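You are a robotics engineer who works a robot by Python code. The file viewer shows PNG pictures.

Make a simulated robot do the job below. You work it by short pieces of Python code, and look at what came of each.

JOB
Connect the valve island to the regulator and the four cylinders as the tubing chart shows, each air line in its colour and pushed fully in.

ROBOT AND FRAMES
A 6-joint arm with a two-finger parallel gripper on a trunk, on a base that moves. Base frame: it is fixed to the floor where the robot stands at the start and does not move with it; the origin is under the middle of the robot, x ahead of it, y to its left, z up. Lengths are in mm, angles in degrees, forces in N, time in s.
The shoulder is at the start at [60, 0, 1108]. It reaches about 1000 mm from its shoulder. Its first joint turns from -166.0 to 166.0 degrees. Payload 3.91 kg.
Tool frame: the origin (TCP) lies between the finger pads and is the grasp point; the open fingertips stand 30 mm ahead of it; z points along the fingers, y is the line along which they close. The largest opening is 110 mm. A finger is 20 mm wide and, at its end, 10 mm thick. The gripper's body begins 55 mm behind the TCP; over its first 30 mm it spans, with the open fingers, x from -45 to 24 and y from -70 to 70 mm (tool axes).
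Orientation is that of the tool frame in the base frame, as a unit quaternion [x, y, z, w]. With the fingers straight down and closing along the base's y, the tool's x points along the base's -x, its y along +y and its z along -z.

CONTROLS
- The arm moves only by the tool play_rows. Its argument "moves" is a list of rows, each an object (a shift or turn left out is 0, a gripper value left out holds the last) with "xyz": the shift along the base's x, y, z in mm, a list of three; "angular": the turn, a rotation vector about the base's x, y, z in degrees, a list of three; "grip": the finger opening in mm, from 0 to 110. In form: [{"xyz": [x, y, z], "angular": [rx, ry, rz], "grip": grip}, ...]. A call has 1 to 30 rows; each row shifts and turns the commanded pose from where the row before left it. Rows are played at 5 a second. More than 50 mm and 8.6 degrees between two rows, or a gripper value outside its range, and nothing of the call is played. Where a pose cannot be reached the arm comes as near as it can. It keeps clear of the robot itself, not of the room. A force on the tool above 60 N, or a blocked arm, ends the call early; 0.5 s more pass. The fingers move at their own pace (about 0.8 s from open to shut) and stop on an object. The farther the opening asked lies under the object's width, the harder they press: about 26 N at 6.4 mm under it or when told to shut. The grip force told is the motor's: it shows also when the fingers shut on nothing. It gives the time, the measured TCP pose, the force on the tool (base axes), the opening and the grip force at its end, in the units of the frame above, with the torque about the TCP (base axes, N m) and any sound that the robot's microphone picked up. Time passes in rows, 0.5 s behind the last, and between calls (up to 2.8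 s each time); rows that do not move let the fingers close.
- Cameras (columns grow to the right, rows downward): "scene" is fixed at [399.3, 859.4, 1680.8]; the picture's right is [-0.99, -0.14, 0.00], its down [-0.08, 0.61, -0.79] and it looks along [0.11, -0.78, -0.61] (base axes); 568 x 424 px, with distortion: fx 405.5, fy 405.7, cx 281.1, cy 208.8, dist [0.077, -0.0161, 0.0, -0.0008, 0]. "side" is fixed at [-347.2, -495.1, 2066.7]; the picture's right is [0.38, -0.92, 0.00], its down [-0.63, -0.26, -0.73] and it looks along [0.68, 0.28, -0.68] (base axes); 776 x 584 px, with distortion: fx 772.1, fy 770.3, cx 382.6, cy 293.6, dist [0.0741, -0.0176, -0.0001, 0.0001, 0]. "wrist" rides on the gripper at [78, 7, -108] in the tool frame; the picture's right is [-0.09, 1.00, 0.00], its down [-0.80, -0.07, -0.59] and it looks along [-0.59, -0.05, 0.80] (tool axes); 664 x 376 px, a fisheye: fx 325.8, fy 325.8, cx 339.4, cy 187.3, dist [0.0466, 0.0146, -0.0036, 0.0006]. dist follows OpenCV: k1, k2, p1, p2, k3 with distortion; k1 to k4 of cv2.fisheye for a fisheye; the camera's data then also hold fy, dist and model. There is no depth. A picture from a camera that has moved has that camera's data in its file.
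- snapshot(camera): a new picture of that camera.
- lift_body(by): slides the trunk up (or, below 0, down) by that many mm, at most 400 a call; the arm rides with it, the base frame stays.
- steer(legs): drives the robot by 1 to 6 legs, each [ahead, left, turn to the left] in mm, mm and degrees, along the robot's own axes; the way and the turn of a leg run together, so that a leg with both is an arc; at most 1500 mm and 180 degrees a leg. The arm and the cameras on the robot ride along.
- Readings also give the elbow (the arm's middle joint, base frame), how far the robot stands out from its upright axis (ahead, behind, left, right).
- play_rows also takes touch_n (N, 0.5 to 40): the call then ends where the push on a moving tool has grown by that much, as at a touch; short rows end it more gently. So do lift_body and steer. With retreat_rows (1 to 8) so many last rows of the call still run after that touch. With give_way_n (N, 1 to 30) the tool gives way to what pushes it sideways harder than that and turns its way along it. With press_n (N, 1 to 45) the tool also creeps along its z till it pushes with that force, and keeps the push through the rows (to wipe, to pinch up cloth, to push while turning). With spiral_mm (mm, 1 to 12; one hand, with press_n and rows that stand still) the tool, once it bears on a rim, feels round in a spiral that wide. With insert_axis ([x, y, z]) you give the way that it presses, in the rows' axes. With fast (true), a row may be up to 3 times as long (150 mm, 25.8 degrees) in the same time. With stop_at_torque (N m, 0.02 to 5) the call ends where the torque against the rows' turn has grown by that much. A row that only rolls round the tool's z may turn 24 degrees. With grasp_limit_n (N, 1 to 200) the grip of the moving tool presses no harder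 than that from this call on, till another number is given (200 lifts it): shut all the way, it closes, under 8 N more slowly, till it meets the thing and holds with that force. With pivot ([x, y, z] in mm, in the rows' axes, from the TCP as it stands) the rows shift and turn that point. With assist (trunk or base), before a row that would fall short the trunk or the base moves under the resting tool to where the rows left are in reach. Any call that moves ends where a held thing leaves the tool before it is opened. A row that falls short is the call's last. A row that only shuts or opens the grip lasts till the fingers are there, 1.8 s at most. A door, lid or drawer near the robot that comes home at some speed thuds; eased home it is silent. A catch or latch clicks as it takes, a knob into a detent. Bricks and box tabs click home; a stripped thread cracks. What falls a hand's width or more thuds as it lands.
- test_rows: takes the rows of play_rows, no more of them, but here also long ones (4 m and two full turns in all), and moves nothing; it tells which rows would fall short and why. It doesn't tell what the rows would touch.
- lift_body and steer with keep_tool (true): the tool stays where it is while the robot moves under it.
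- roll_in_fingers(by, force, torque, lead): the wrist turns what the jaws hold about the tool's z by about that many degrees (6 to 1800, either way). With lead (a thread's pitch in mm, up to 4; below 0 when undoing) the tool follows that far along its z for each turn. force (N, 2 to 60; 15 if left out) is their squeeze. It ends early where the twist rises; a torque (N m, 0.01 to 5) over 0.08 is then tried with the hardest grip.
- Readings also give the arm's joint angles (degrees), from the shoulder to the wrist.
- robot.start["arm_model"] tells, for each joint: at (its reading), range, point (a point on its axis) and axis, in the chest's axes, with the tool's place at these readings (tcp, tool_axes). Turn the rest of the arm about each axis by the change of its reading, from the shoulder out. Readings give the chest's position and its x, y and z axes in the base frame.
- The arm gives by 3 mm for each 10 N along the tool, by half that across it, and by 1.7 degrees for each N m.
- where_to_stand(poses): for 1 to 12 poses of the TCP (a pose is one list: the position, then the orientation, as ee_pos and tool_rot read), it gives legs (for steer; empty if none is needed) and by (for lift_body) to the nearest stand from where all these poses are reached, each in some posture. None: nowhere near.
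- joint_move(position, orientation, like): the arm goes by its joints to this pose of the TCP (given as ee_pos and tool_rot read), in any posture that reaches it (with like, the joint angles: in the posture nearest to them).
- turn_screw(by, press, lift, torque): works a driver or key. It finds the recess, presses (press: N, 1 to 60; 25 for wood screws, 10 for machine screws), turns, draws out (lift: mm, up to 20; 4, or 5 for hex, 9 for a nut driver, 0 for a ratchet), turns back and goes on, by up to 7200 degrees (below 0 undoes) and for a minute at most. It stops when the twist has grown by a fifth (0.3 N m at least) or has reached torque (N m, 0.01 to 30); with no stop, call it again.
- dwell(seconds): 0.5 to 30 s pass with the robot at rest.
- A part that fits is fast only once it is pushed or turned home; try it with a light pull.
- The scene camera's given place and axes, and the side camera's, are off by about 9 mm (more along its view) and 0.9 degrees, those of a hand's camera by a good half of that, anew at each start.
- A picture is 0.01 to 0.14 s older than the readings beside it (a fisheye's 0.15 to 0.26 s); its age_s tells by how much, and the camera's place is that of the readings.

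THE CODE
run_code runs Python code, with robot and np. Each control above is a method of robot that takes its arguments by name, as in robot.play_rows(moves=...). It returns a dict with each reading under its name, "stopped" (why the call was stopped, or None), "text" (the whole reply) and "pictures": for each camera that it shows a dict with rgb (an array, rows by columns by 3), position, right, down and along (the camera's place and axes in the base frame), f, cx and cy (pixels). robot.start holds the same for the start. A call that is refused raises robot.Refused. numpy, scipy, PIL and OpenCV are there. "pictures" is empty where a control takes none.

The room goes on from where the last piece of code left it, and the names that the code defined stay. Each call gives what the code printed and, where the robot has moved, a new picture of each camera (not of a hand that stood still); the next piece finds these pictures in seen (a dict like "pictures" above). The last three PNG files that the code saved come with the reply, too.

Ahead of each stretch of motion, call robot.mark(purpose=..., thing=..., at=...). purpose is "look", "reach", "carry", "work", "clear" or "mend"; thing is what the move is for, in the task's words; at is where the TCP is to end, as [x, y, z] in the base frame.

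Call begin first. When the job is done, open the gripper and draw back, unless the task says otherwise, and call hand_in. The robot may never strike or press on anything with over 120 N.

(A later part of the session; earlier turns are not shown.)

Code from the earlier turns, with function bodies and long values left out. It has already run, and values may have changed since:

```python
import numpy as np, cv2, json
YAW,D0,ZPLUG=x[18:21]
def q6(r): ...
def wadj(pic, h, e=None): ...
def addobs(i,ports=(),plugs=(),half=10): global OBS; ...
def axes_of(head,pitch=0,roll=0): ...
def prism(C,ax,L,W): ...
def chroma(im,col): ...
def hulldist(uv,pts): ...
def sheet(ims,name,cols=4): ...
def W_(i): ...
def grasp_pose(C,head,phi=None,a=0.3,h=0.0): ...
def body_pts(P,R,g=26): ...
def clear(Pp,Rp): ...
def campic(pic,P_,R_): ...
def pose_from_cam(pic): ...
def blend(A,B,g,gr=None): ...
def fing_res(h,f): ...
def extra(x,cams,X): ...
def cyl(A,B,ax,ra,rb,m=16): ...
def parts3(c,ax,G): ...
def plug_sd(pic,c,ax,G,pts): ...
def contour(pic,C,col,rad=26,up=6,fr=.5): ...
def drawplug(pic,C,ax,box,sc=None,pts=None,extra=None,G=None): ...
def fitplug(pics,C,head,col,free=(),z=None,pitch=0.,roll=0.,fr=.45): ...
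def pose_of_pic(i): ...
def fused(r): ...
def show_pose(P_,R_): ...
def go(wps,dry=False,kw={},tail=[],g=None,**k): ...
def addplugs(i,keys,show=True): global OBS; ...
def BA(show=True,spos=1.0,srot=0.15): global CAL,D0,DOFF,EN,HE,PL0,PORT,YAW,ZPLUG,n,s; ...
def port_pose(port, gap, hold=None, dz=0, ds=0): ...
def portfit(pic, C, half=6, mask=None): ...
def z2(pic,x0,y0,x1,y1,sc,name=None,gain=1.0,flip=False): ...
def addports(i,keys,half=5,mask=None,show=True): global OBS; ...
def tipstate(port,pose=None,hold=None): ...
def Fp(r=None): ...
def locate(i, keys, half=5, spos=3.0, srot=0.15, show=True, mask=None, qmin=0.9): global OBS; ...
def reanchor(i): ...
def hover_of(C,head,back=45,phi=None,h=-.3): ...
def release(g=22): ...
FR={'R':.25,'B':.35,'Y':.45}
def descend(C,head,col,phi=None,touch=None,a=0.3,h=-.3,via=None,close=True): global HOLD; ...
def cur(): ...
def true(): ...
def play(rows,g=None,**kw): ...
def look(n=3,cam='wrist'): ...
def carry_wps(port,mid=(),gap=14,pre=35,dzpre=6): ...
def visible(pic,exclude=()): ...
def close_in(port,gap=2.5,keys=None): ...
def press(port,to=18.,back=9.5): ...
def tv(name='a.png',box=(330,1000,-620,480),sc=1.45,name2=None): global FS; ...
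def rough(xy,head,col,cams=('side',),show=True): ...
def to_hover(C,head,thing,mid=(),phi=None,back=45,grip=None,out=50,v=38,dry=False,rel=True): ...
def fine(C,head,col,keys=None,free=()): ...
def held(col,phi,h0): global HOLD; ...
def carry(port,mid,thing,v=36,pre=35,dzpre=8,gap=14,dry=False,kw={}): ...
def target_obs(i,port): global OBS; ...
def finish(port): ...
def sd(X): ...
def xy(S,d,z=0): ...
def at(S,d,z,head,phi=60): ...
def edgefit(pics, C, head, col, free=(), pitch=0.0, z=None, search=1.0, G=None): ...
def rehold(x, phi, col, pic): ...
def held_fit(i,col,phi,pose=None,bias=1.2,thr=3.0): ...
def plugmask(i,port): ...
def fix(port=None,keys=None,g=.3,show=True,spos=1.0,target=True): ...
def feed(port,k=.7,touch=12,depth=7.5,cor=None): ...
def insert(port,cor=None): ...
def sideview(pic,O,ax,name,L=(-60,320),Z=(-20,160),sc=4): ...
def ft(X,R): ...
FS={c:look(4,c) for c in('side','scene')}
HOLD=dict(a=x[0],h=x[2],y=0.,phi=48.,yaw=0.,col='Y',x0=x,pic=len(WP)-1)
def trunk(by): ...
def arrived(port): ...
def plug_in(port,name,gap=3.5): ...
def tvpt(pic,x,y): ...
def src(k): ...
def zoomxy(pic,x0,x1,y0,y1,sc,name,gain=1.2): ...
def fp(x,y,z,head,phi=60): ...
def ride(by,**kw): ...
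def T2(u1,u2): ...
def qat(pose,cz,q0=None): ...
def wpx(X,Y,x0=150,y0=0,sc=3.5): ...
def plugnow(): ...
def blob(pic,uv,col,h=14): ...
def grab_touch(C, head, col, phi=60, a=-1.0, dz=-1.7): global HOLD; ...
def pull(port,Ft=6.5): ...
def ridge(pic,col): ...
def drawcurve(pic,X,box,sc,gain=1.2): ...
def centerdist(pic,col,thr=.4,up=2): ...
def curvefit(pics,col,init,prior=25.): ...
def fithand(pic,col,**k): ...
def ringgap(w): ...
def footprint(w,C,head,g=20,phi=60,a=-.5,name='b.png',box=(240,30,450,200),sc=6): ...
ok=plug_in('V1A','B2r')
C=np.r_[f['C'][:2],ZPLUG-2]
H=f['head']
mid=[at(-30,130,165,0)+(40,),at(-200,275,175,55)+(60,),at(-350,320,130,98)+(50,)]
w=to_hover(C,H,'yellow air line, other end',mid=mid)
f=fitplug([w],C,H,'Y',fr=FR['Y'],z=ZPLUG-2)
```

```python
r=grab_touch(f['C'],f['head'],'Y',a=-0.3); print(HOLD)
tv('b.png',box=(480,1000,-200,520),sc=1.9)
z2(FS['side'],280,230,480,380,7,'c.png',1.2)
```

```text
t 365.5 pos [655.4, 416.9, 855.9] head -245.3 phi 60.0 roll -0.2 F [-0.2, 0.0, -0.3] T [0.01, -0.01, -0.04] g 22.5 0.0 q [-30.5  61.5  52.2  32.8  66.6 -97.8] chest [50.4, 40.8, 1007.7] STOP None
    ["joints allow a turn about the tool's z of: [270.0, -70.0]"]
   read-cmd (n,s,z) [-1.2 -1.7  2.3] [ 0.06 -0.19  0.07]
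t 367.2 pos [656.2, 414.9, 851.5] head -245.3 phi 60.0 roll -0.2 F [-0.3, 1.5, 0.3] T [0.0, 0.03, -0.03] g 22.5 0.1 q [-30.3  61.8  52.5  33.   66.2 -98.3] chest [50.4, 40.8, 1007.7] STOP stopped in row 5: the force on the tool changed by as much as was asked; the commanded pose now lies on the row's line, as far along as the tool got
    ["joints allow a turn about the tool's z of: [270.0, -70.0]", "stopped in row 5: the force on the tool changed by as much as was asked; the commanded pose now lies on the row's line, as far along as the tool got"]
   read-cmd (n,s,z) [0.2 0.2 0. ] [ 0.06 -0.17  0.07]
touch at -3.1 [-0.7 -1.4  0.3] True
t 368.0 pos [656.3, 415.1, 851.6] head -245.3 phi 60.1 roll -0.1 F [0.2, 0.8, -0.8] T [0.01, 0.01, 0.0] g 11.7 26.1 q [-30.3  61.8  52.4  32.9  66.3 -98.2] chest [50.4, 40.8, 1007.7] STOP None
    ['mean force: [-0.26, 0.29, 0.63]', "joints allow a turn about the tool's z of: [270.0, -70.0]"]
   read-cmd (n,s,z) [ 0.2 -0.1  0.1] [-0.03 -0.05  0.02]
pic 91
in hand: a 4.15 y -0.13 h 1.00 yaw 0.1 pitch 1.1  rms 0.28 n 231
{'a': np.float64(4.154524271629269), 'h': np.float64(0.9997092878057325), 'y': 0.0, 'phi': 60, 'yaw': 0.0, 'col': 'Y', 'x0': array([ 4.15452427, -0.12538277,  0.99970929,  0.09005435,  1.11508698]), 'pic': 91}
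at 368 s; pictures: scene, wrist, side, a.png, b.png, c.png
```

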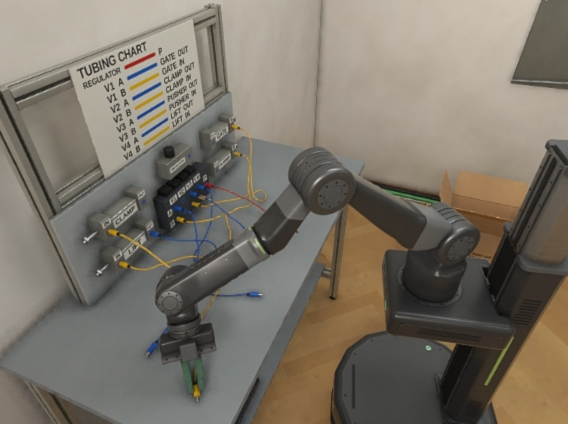

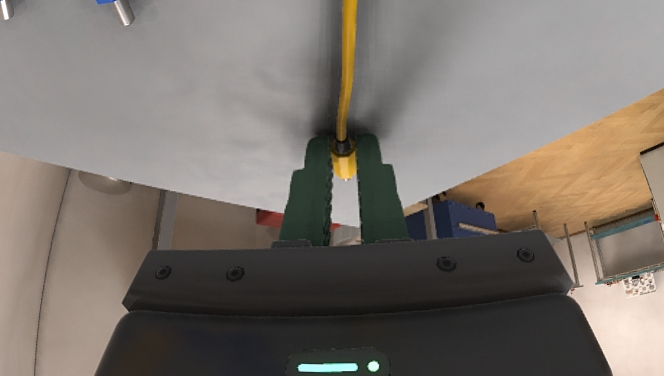

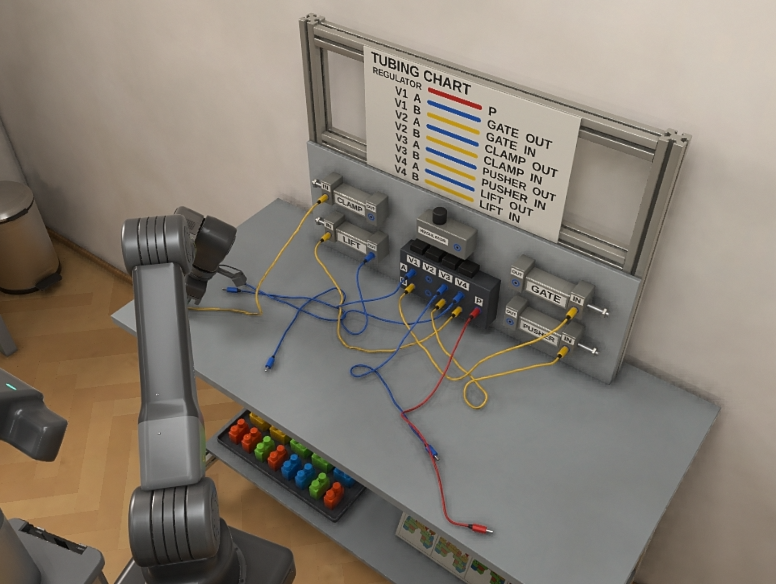

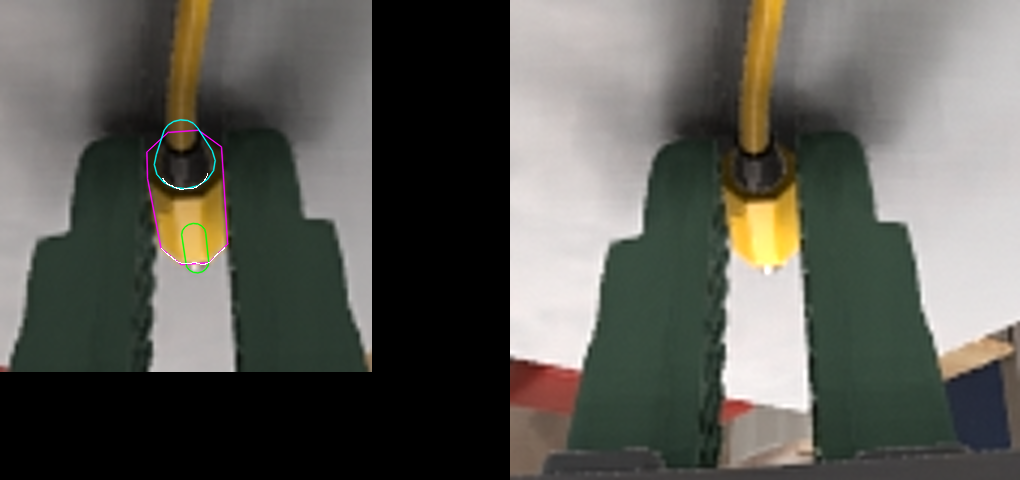

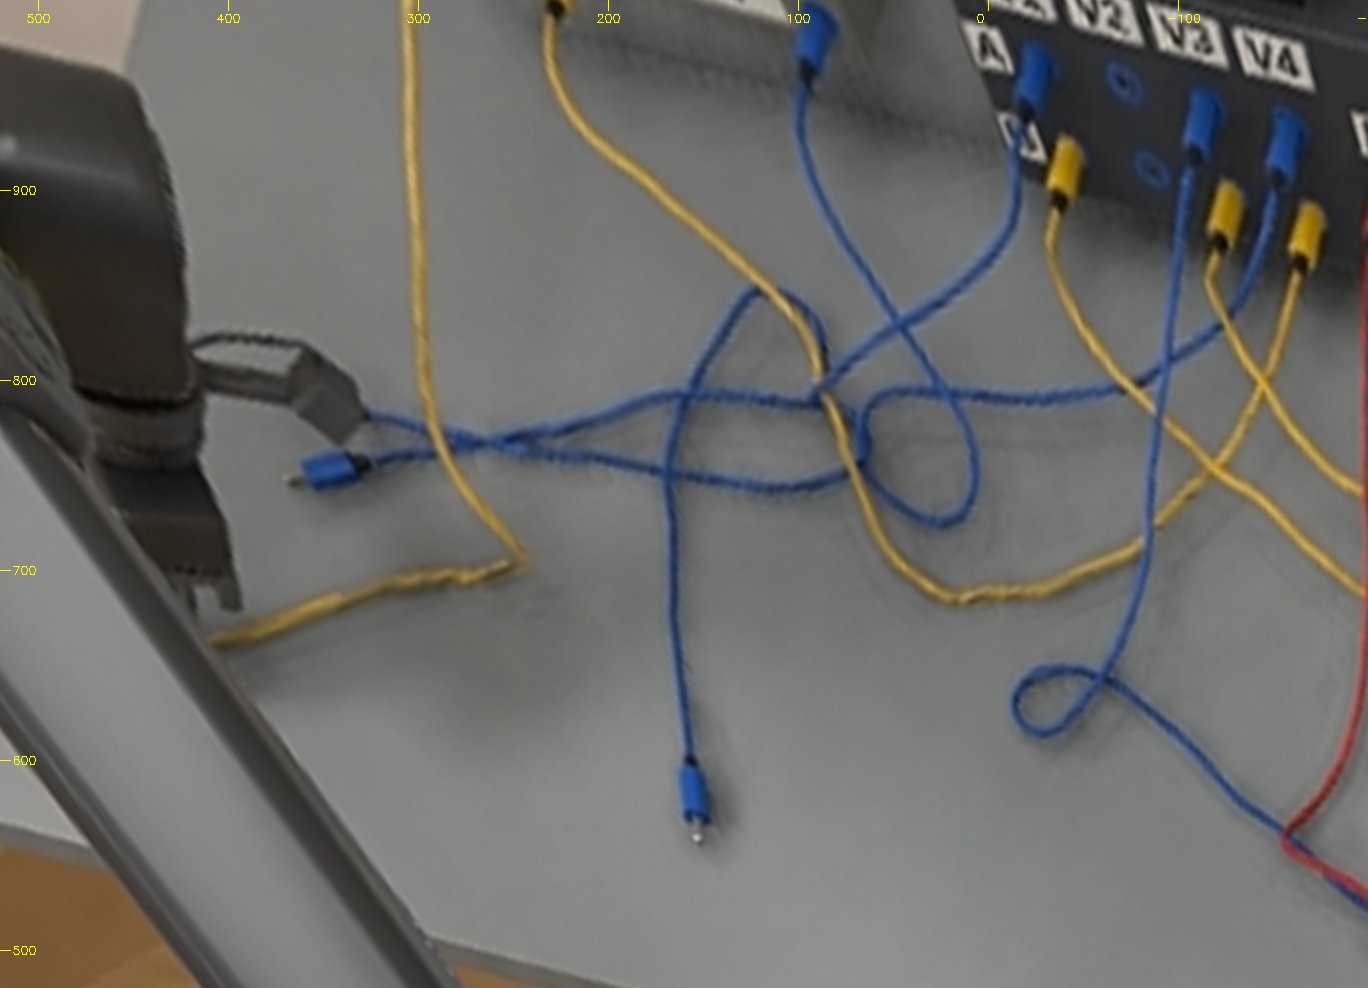

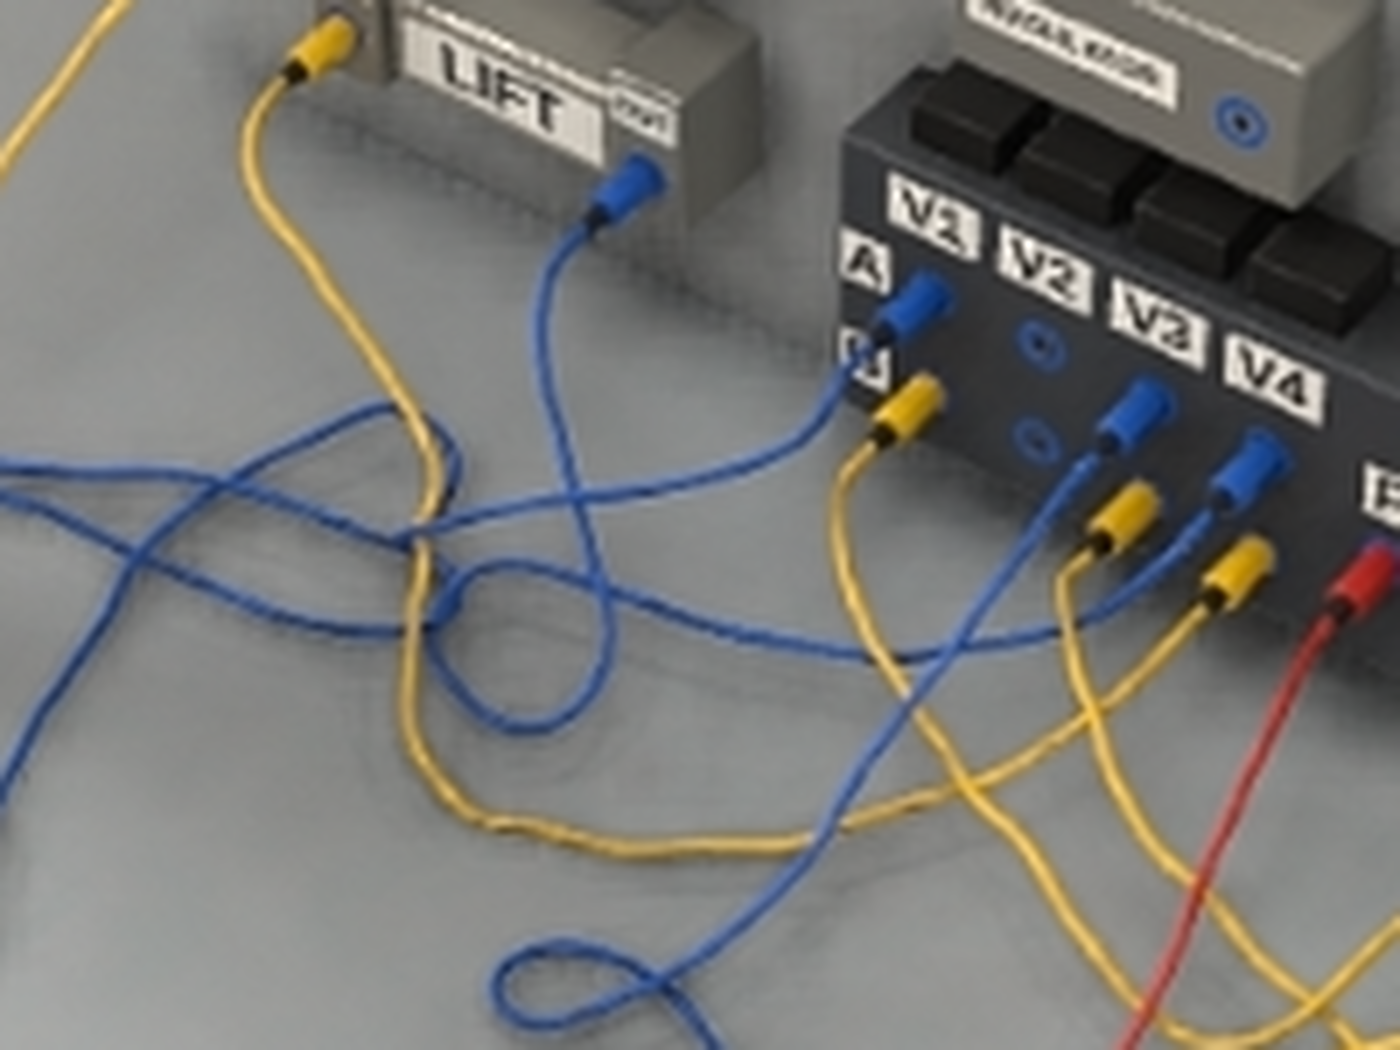

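```python
mid=[at(-412,338,40,110)+(25,),at(-290,350,150,70)+(70,),at(-80,290,190,20)+(70,),at(36,122,130,-13)+(40,)]
carry('V2B',mid,'yellow air line',dry=True,pre=22,dzpre=16)
w=carry('V2B',mid,'yellow air line',pre=22,dzpre=16,v=34)
```

```text
23 rows; q min [-30.  19.  52. -12.  28. -98.   0.] max [ 4. 62. 97. 33. 66. 21.  0.] end [  4.  53.  70. -12.  28.  20.   0.] dq [3. 5. 6. 4. 4. 7. 0.] clear of face plane 34, lowest -2.1 over table
24 rows; q min [-30.  19.  52. -12.  28. -98.   0.] max [ 4. 62. 97. 33. 66. 21.  0.] end [  4.  53.  70. -12.  28.  20.   0.] dq [3. 5. 6. 4. 4. 7. 0.] clear of face plane 34, lowest -2.1 over table
t 373.9 pos [795.6, -88.1, 904.6] head -14.8 phi 60.0 roll 0.3 F [-0.5, 0.0, -0.2] T [0.04, 0.02, 0.05] g 11.7 25.8 q [  3.9  52.3  70.6 -11.3  28.   19.6] chest [51.1, 39.7, 1007.9] STOP None
    ["joints allow a turn about the tool's z of: [150.0, -190.0]"]
   read-cmd (n,s,z) [-2.9 -1.2 -1.3] [ 0.27 -0.07  0.1 ]
pic 92
in hand: a 3.28 y -0.05 h 1.04 yaw 0.3 pitch 2.2  rms 0.35 n 225
  PO ds 0.86 dz -1.51 q 0.98;  V2B ds -0.44 dz -1.42 q 0.97;
  e [0.88 0.43 0.75] [-0.08 -0.05  0.03] rms 0.15 pos [796.9 -89.1 905.8] head -14.8 phi 59.9 roll 0.2
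  tip in/right/up [-15.4  -0.7  -0.1]  commanded [-14.8  -0.4  -0.2]
  ring residual ds -0.05 dz -0.03 q 0.97
at 375 s; pictures: scene, wrist, side, a.png
```

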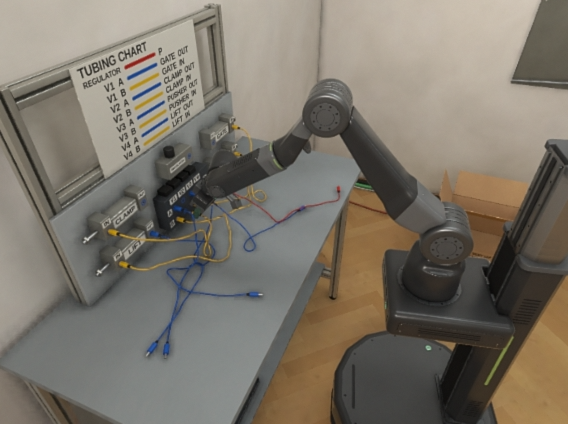

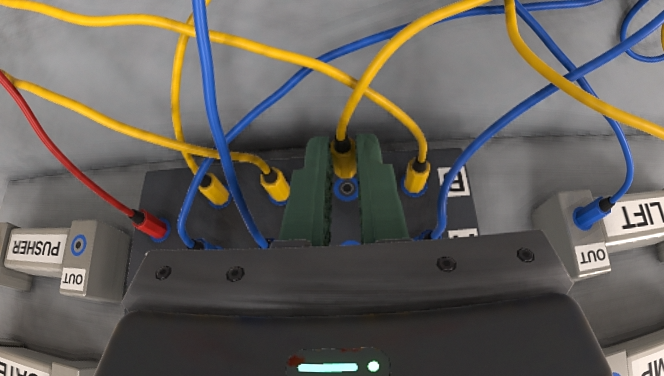

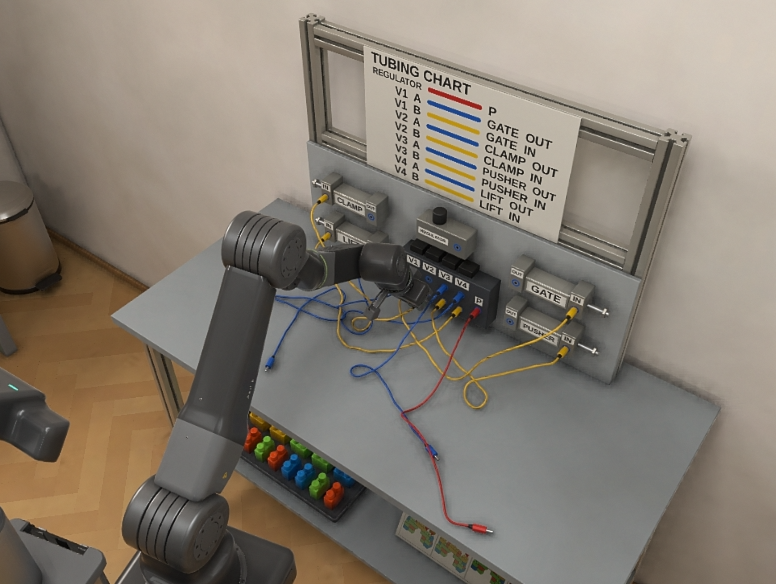

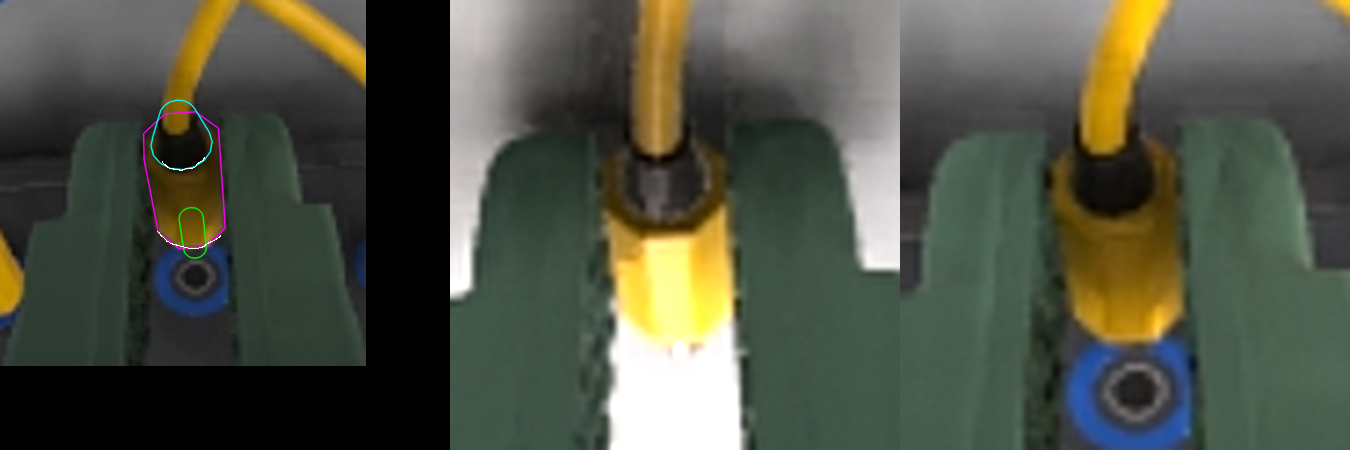

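```python
HOLD.update(a=3.5)
ok=plug_in('V2B','Y1l'); print(ok)
tv('b.png',box=(480,1000,-200,520),sc=1.9)
z2(FS['scene'],90,190,330,420,5,'c.png',1.2)
```

```text
t 376.0 pos [808.7, -93.1, 904.3] head -14.8 phi 60.0 roll 0.3 F [-0.2, 0.8, -0.6] T [-0.01, 0.02, -0.03] g 11.7 26.5 q [  4.2  53.6  67.6 -10.3  29.6  18.3] chest [51.2, 39.6, 1007.9] STOP None
    ["joints allow a turn about the tool's z of: [150.0, -190.0]"]
   read-cmd (n,s,z) [-0.2  0.3 -1.6] [ 0.27 -0.07  0.1 ]
pic 93
  PO ds 0.62 dz -1.79 q 0.98;  V2B ds -0.54 dz -1.70 q 0.97;
  e [0.76 0.48 1.02] [-0.09 -0.06  0.01] rms 0.12 pos [809.4 -93.8 905.8] head -14.8 phi 59.9 roll 0.2
  tip in/right/up [-2.7  0.6 -0. ]  commanded [-3.5  0.  -0.3]
  ring residual ds -0.05 dz -0.06 q 0.98
t 377.8 pos [818.0, -96.2, 905.7] head -14.8 phi 60.3 roll 0.1 F [-6.1, 1.2, -0.2] T [0.04, 0.18, -0.02] g 11.4 25.8 q [ 4.3 54.8 64.8 -9.6 31.6 17.4] chest [50.6, 41.0, 1008.2] STOP None
    ["joints allow a turn about the tool's z of: [150.0, -190.0]"]
   read-cmd (n,s,z) [-1.3  1.3  0.1] [0.15 0.32 0.05]
  fed: tip [ 6.   0.8 -0.4] cmd [ 7.5 -0.4 -0.3] F [-6.2  0.4 -0.2]
t 378.9 pos [823.8, -97.0, 906.4] head -15.0 phi 60.9 roll -0.3 F [-16.8, 4.1, 1.4] T [0.06, 0.31, -0.02] g 11.4 25.8 q [ 4.3 55.8 62.8 -9.6 33.3 17.3] chest [49.7, 40.2, 1008.1] STOP None
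    ["joints allow a turn about the tool's z of: [150.0, -190.0]", 'heard: snap']
   read-cmd (n,s,z) [-6.   0.5  0.8] [-0.07  0.93 -0.15]
  pressed: tip [11.6  0.4 -0.1] cmd [18.  -0.4 -0.3] F [-17.3   0.4   1.4] ['heard: snap']
t 380.1 pos [822.2, -95.3, 905.4] head -14.8 phi 60.0 roll -0.1 F [8.8, -1.5, -4.3] T [0.06, -0.07, 0.06] g 11.4 25.7 q [  4.3  54.9  64.9 -10.5  30.8  18.1] chest [51.9, 39.4, 1008.5] STOP None
    ['mean force: [8.28, -1.94, -4.75]', "joints allow a turn about the tool's z of: [150.0, -190.0]"]
   read-cmd (n,s,z) [ 2.8 -0.7 -0.2] [-0.14 -0.01  0.1 ]
pic 94
  tip in/right/up [10.2 -1.1  0.3]  commanded [ 7.2 -0.4 -0.3]
  pulled: F [ 8.5 -0.3 -4.8] [] ring (11.5, 16.8, 5.3)
HOLDS
True
at 380 s; pictures: scene, wrist, side, a.png, b.png, c.png
```

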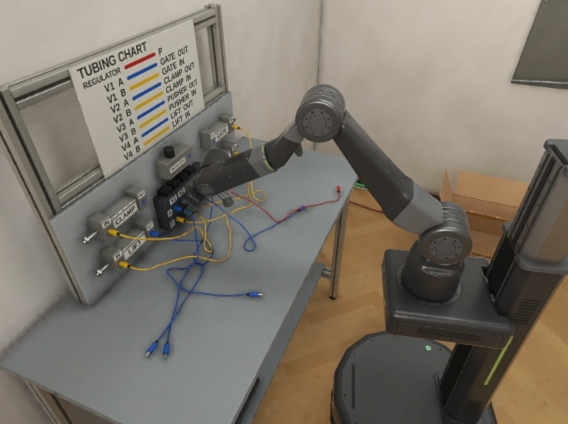

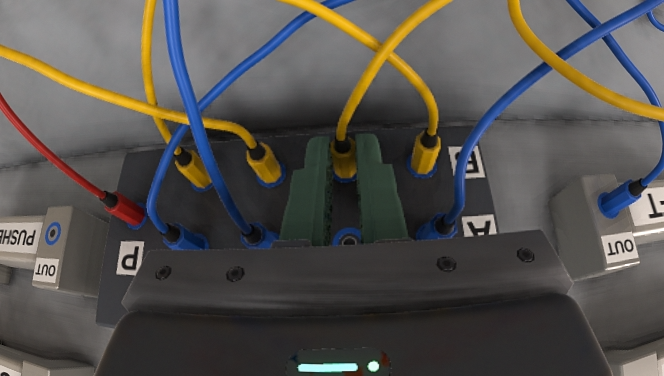

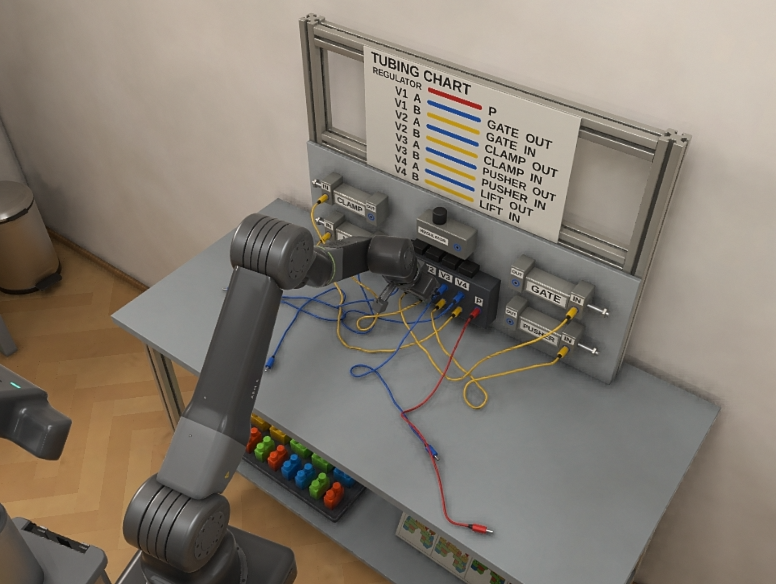

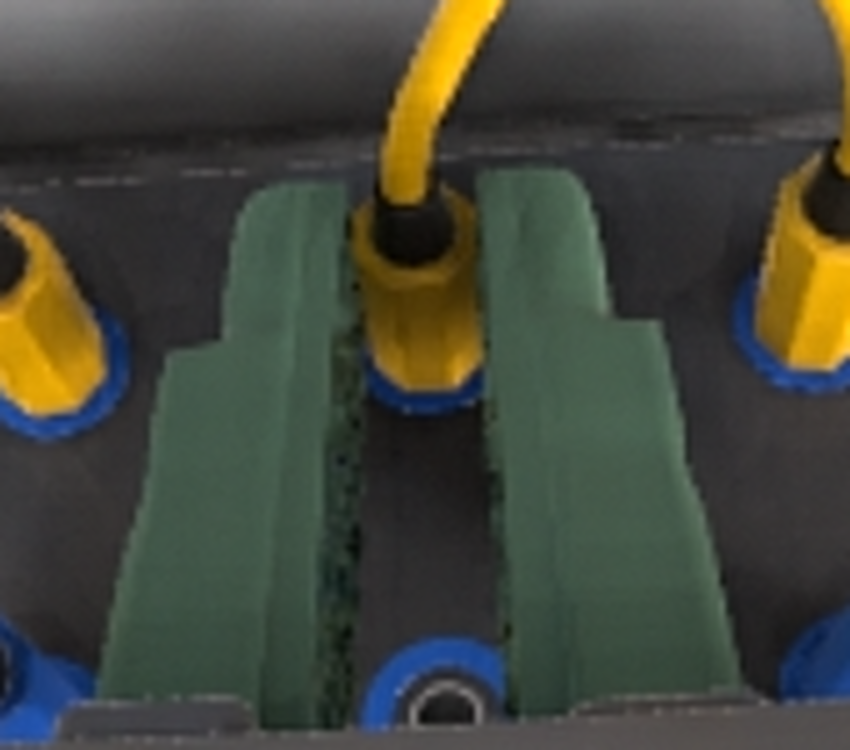

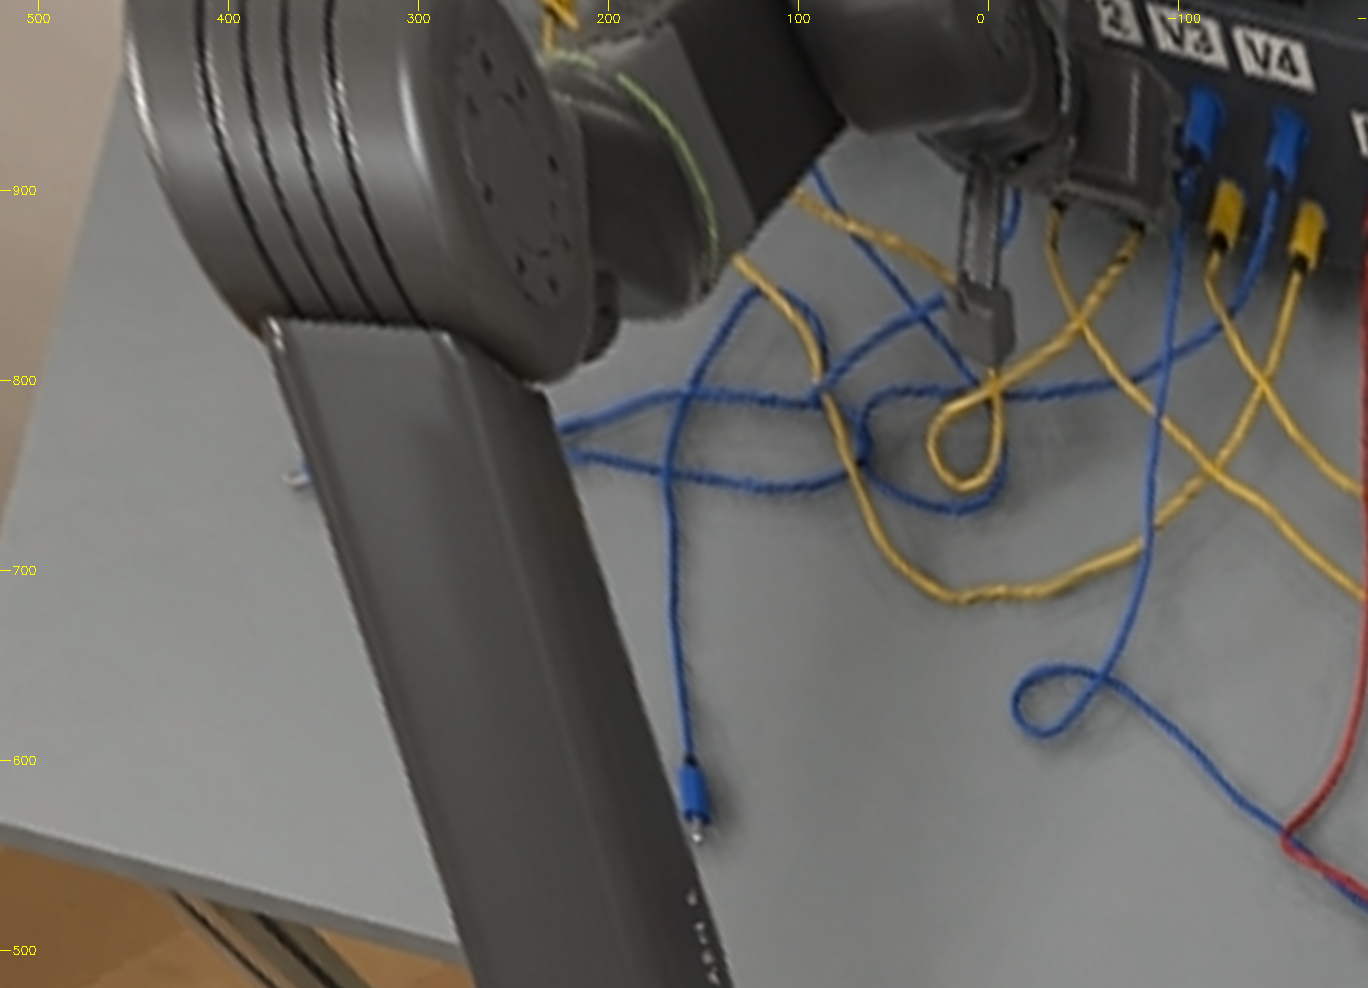

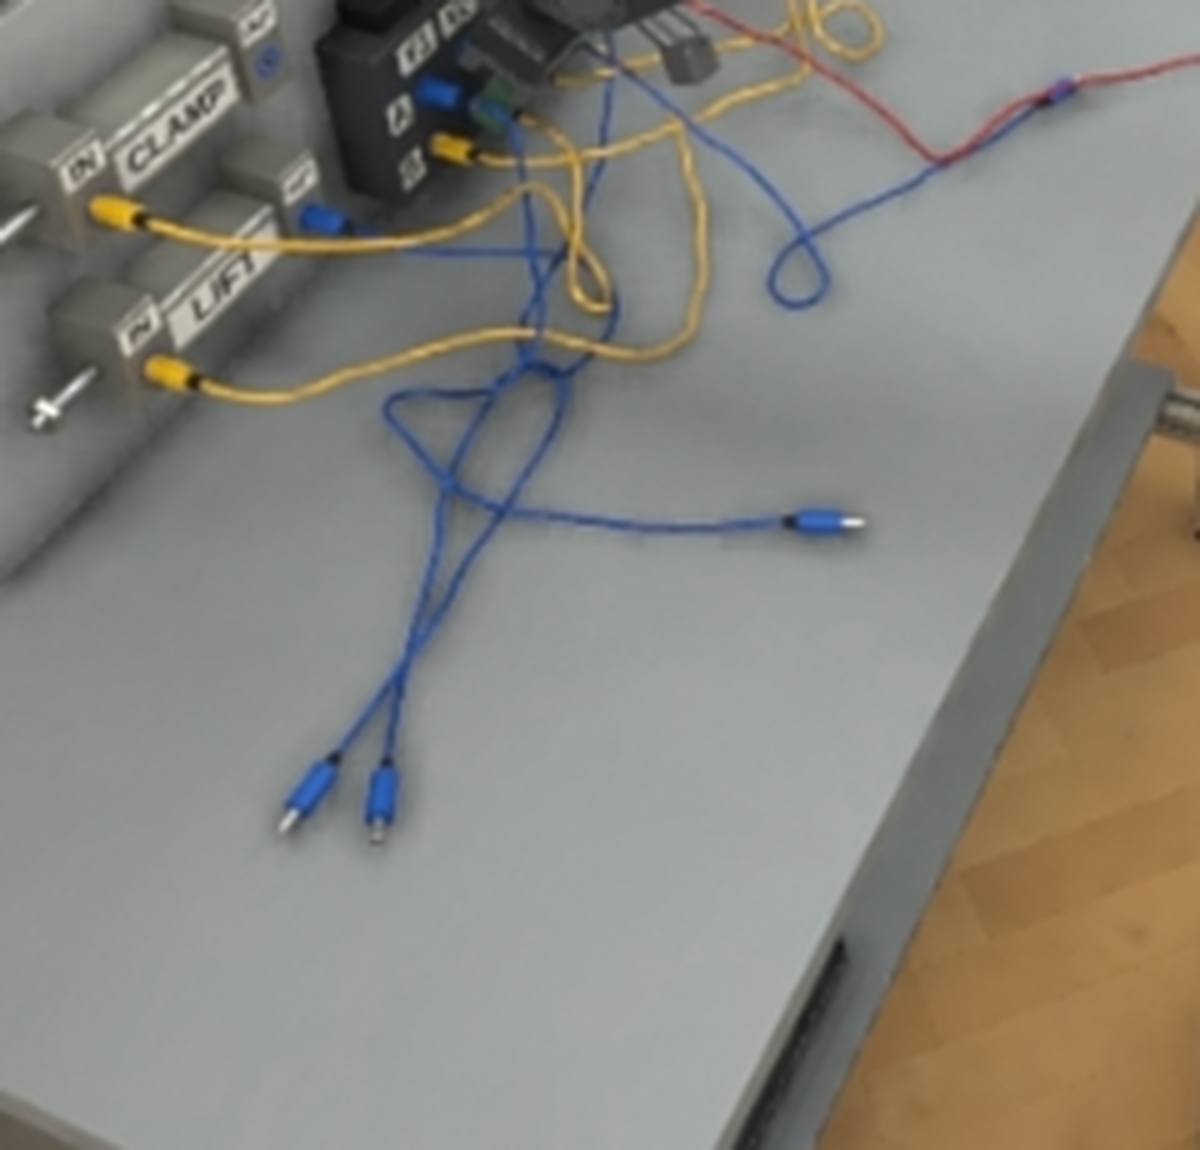

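```python
P_,R_=cur()
wps=[(P_-60*R_[:,2],R_,25),at(10,135,175,0)+(50,),fp(725,60,185,50)+(50,),fp(748,185,125,90)]
go(wps,dry=True,v=38)
release()
robot.mark(purpose='reach',thing='blue air line, first end',at=grasp_pose([752,343,ZPLUG-2],108,60)[0].round().tolist())
r=go(wps,v=38,tail=[{}])
w=look(4); z2(w,180,0,520,200,4,'a.png',1.3)
tv('b.png',box=(480,1000,-200,520),sc=1.9)
```

```text
18 rows; q min [ -7.  33.  52. -11.  31. -90.   0.] max [ 4. 55. 78. 31. 75. 18.  0.] end [ -7.  51.  52.  31.  75. -90.   0.] dq [ 2.  5.  4.  6.  4. 11.  0.] clear of face plane 12, lowest 51.9 over table
released 22.5 [0.4 0.1 0. ]
t 386.4 pos [748.4, 169.5, 978.3] head 89.7 phi 60.1 roll 0.0 F [-0.6, 0.1, 0.2] T [0.0, 0.01, -0.02] g 22.5 0.1 q [ -7.4  50.9  51.9  30.8  75.  -89.7] chest [51.0, 39.3, 1007.9] STOP None
    ["joints allow a turn about the tool's z of: [260.0, -80.0]"]
   read-cmd (n,s,z) [ 0.5  0.4 -1.3] [-0.08  0.01 -0.33]
pic 95
at 386 s; pictures: scene, wrist, side, a.png, b.png
```

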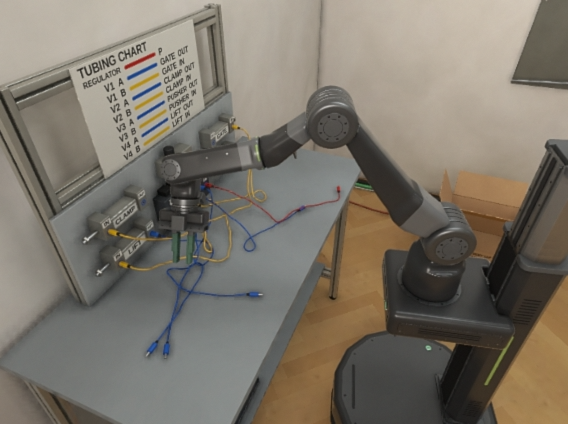

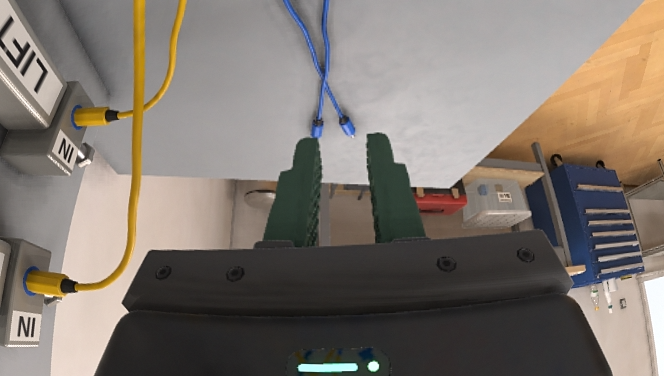

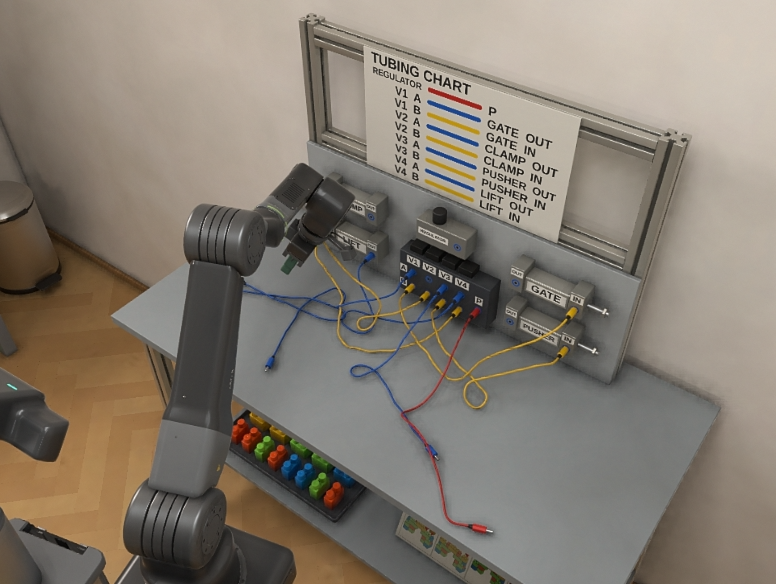

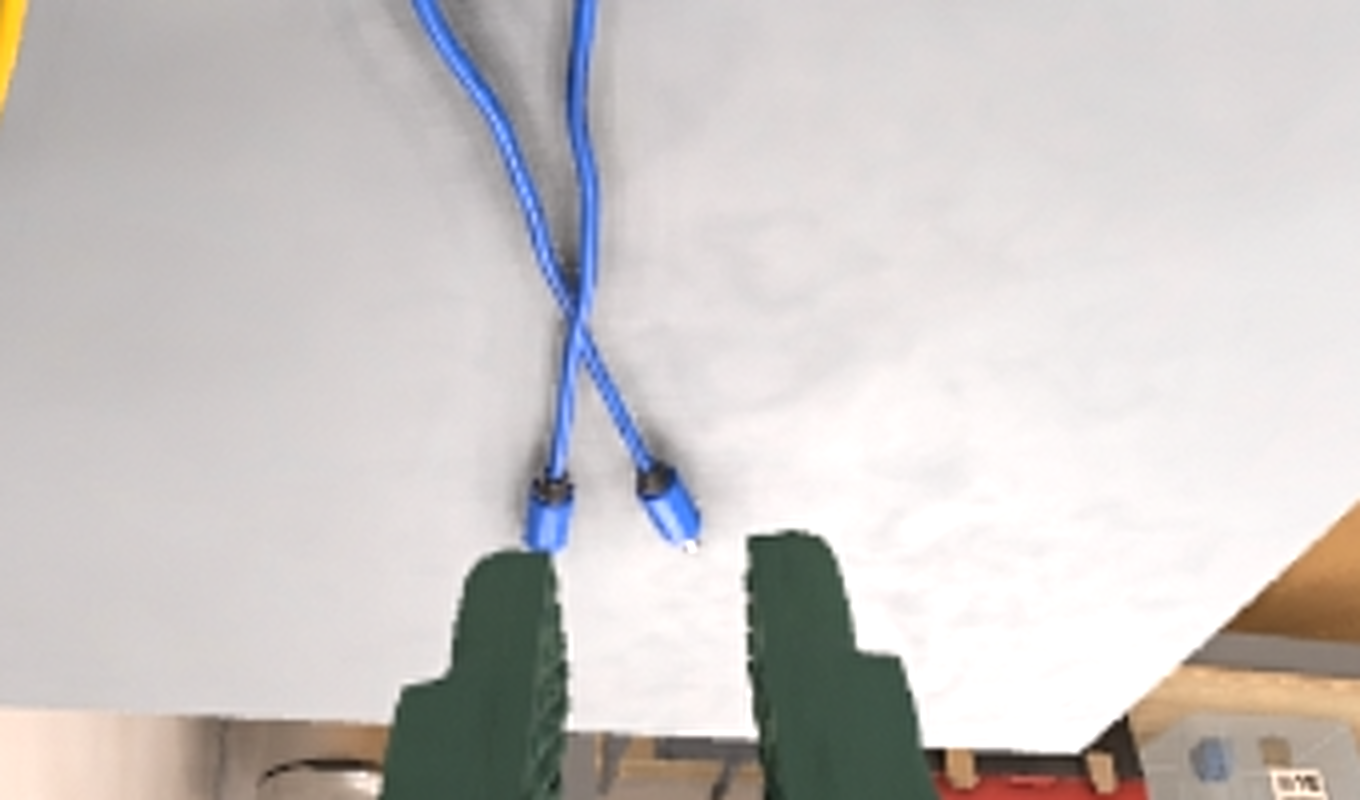

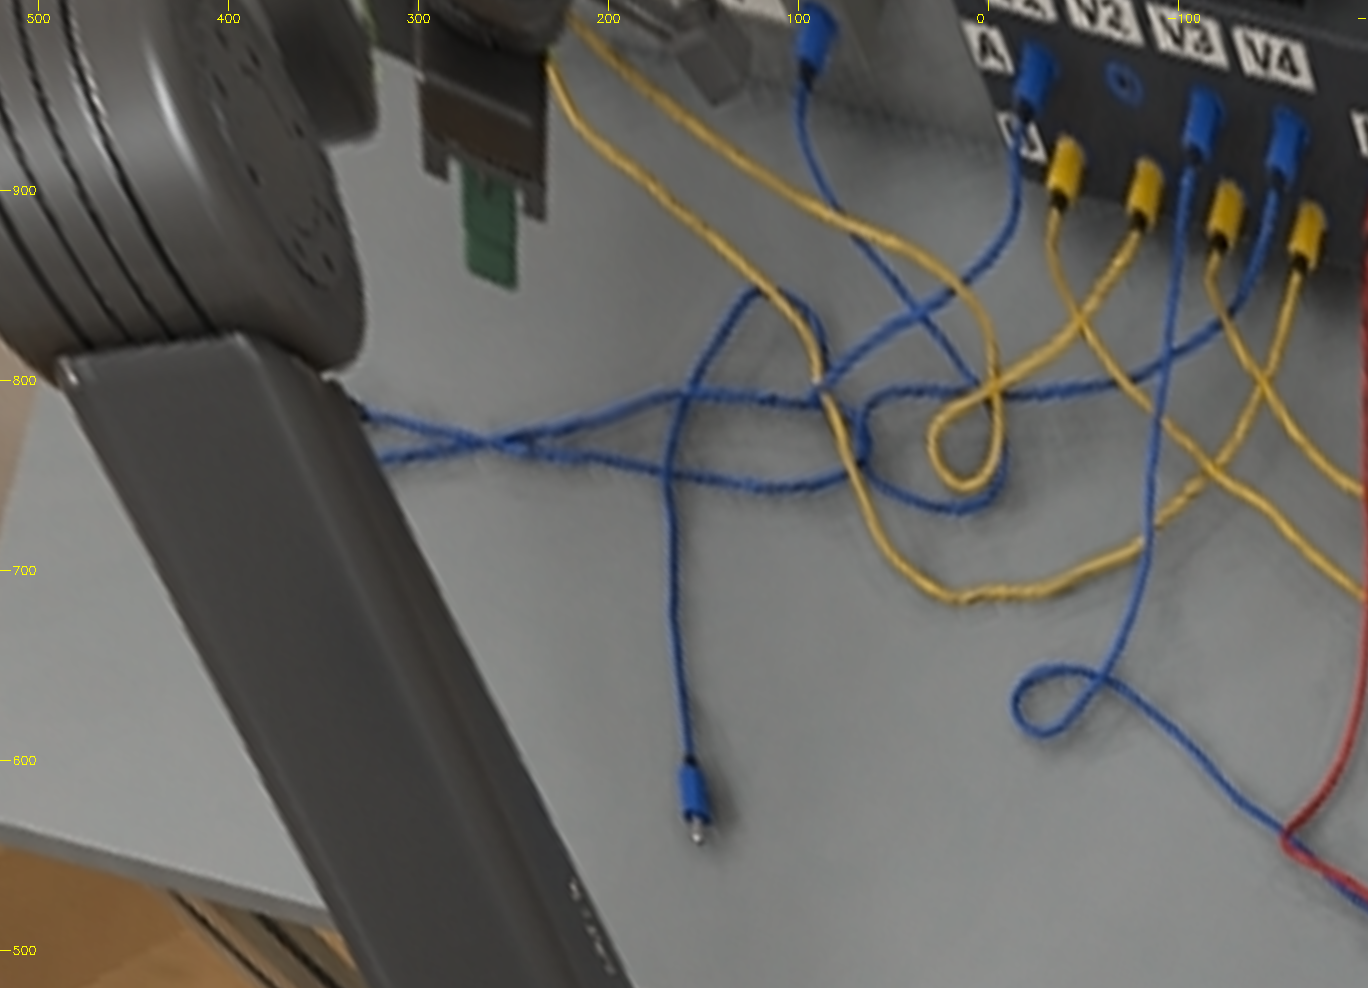

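```python
w=look(10)
a=z2(w,300,50,350,110,14,None,1.0)
g=w['rgb'][50:110,300:350].astype(float)
def enh(ch,lo,hi): return np.repeat(cv2.resize(np.clip((ch-lo)/(hi-lo),0,1)*255,None,fx=14,fy=14,interpolation=cv2.INTER_CUBIC).clip(0,255).astype(np.uint8)[...,None],3,2)
sheet([a,enh(g[...,1],60,170),enh(g[...,2],150,255)],'a.png')
S=look(16,'side'); z2(S,270,275,370,345,13,'b.png',1.3)
```

```text
pic 96
at 386 s; pictures: b.png
```

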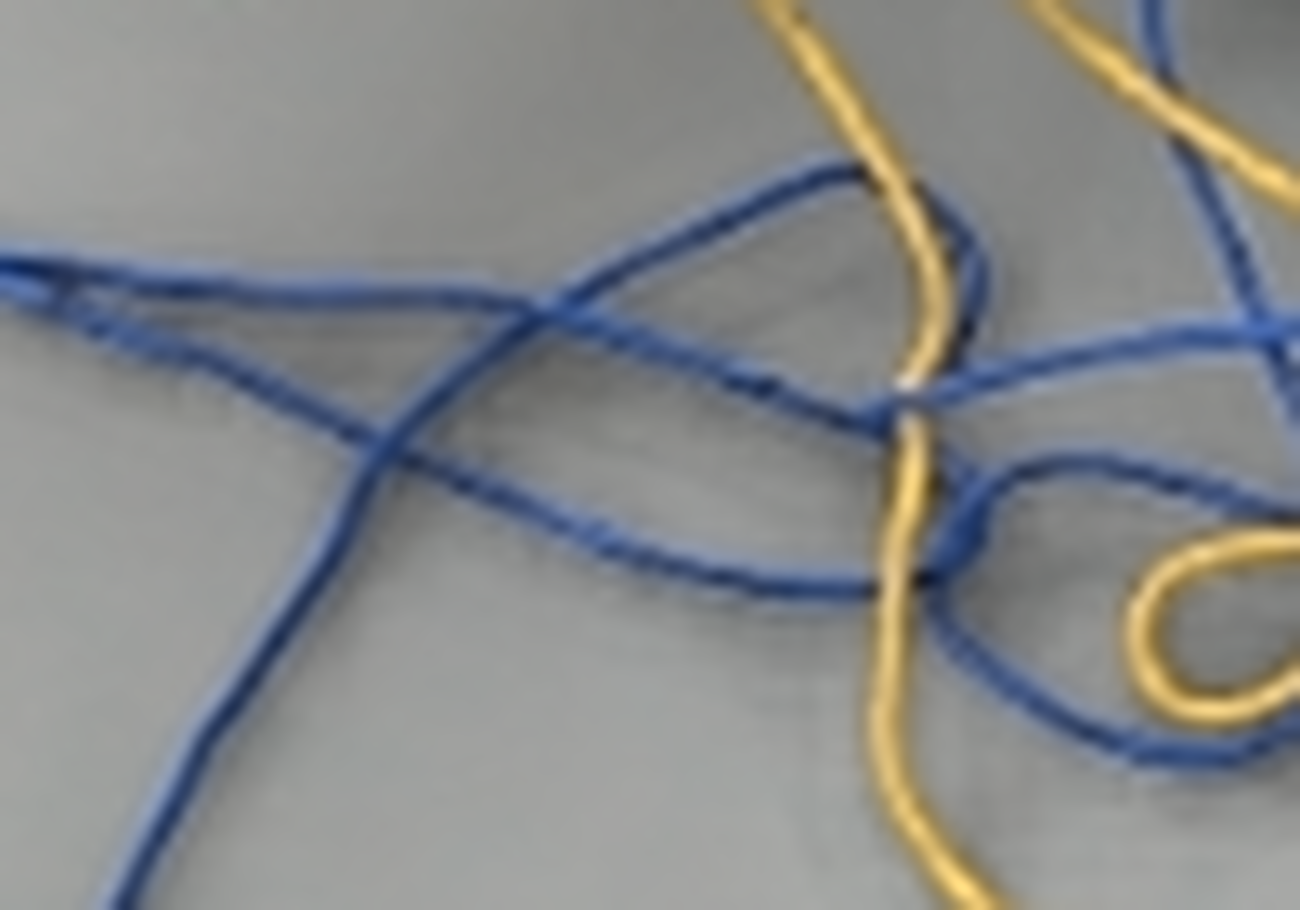

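```python
sheet([z2(w,305,55,345,105,13,None,1.0),cv2.resize(enh(g[...,1],60,170),(520,650)),cv2.resize(enh(g[...,2],150,255),(520,650))],'a.png')
```

```text
at 386 s; pictures: a.png
```

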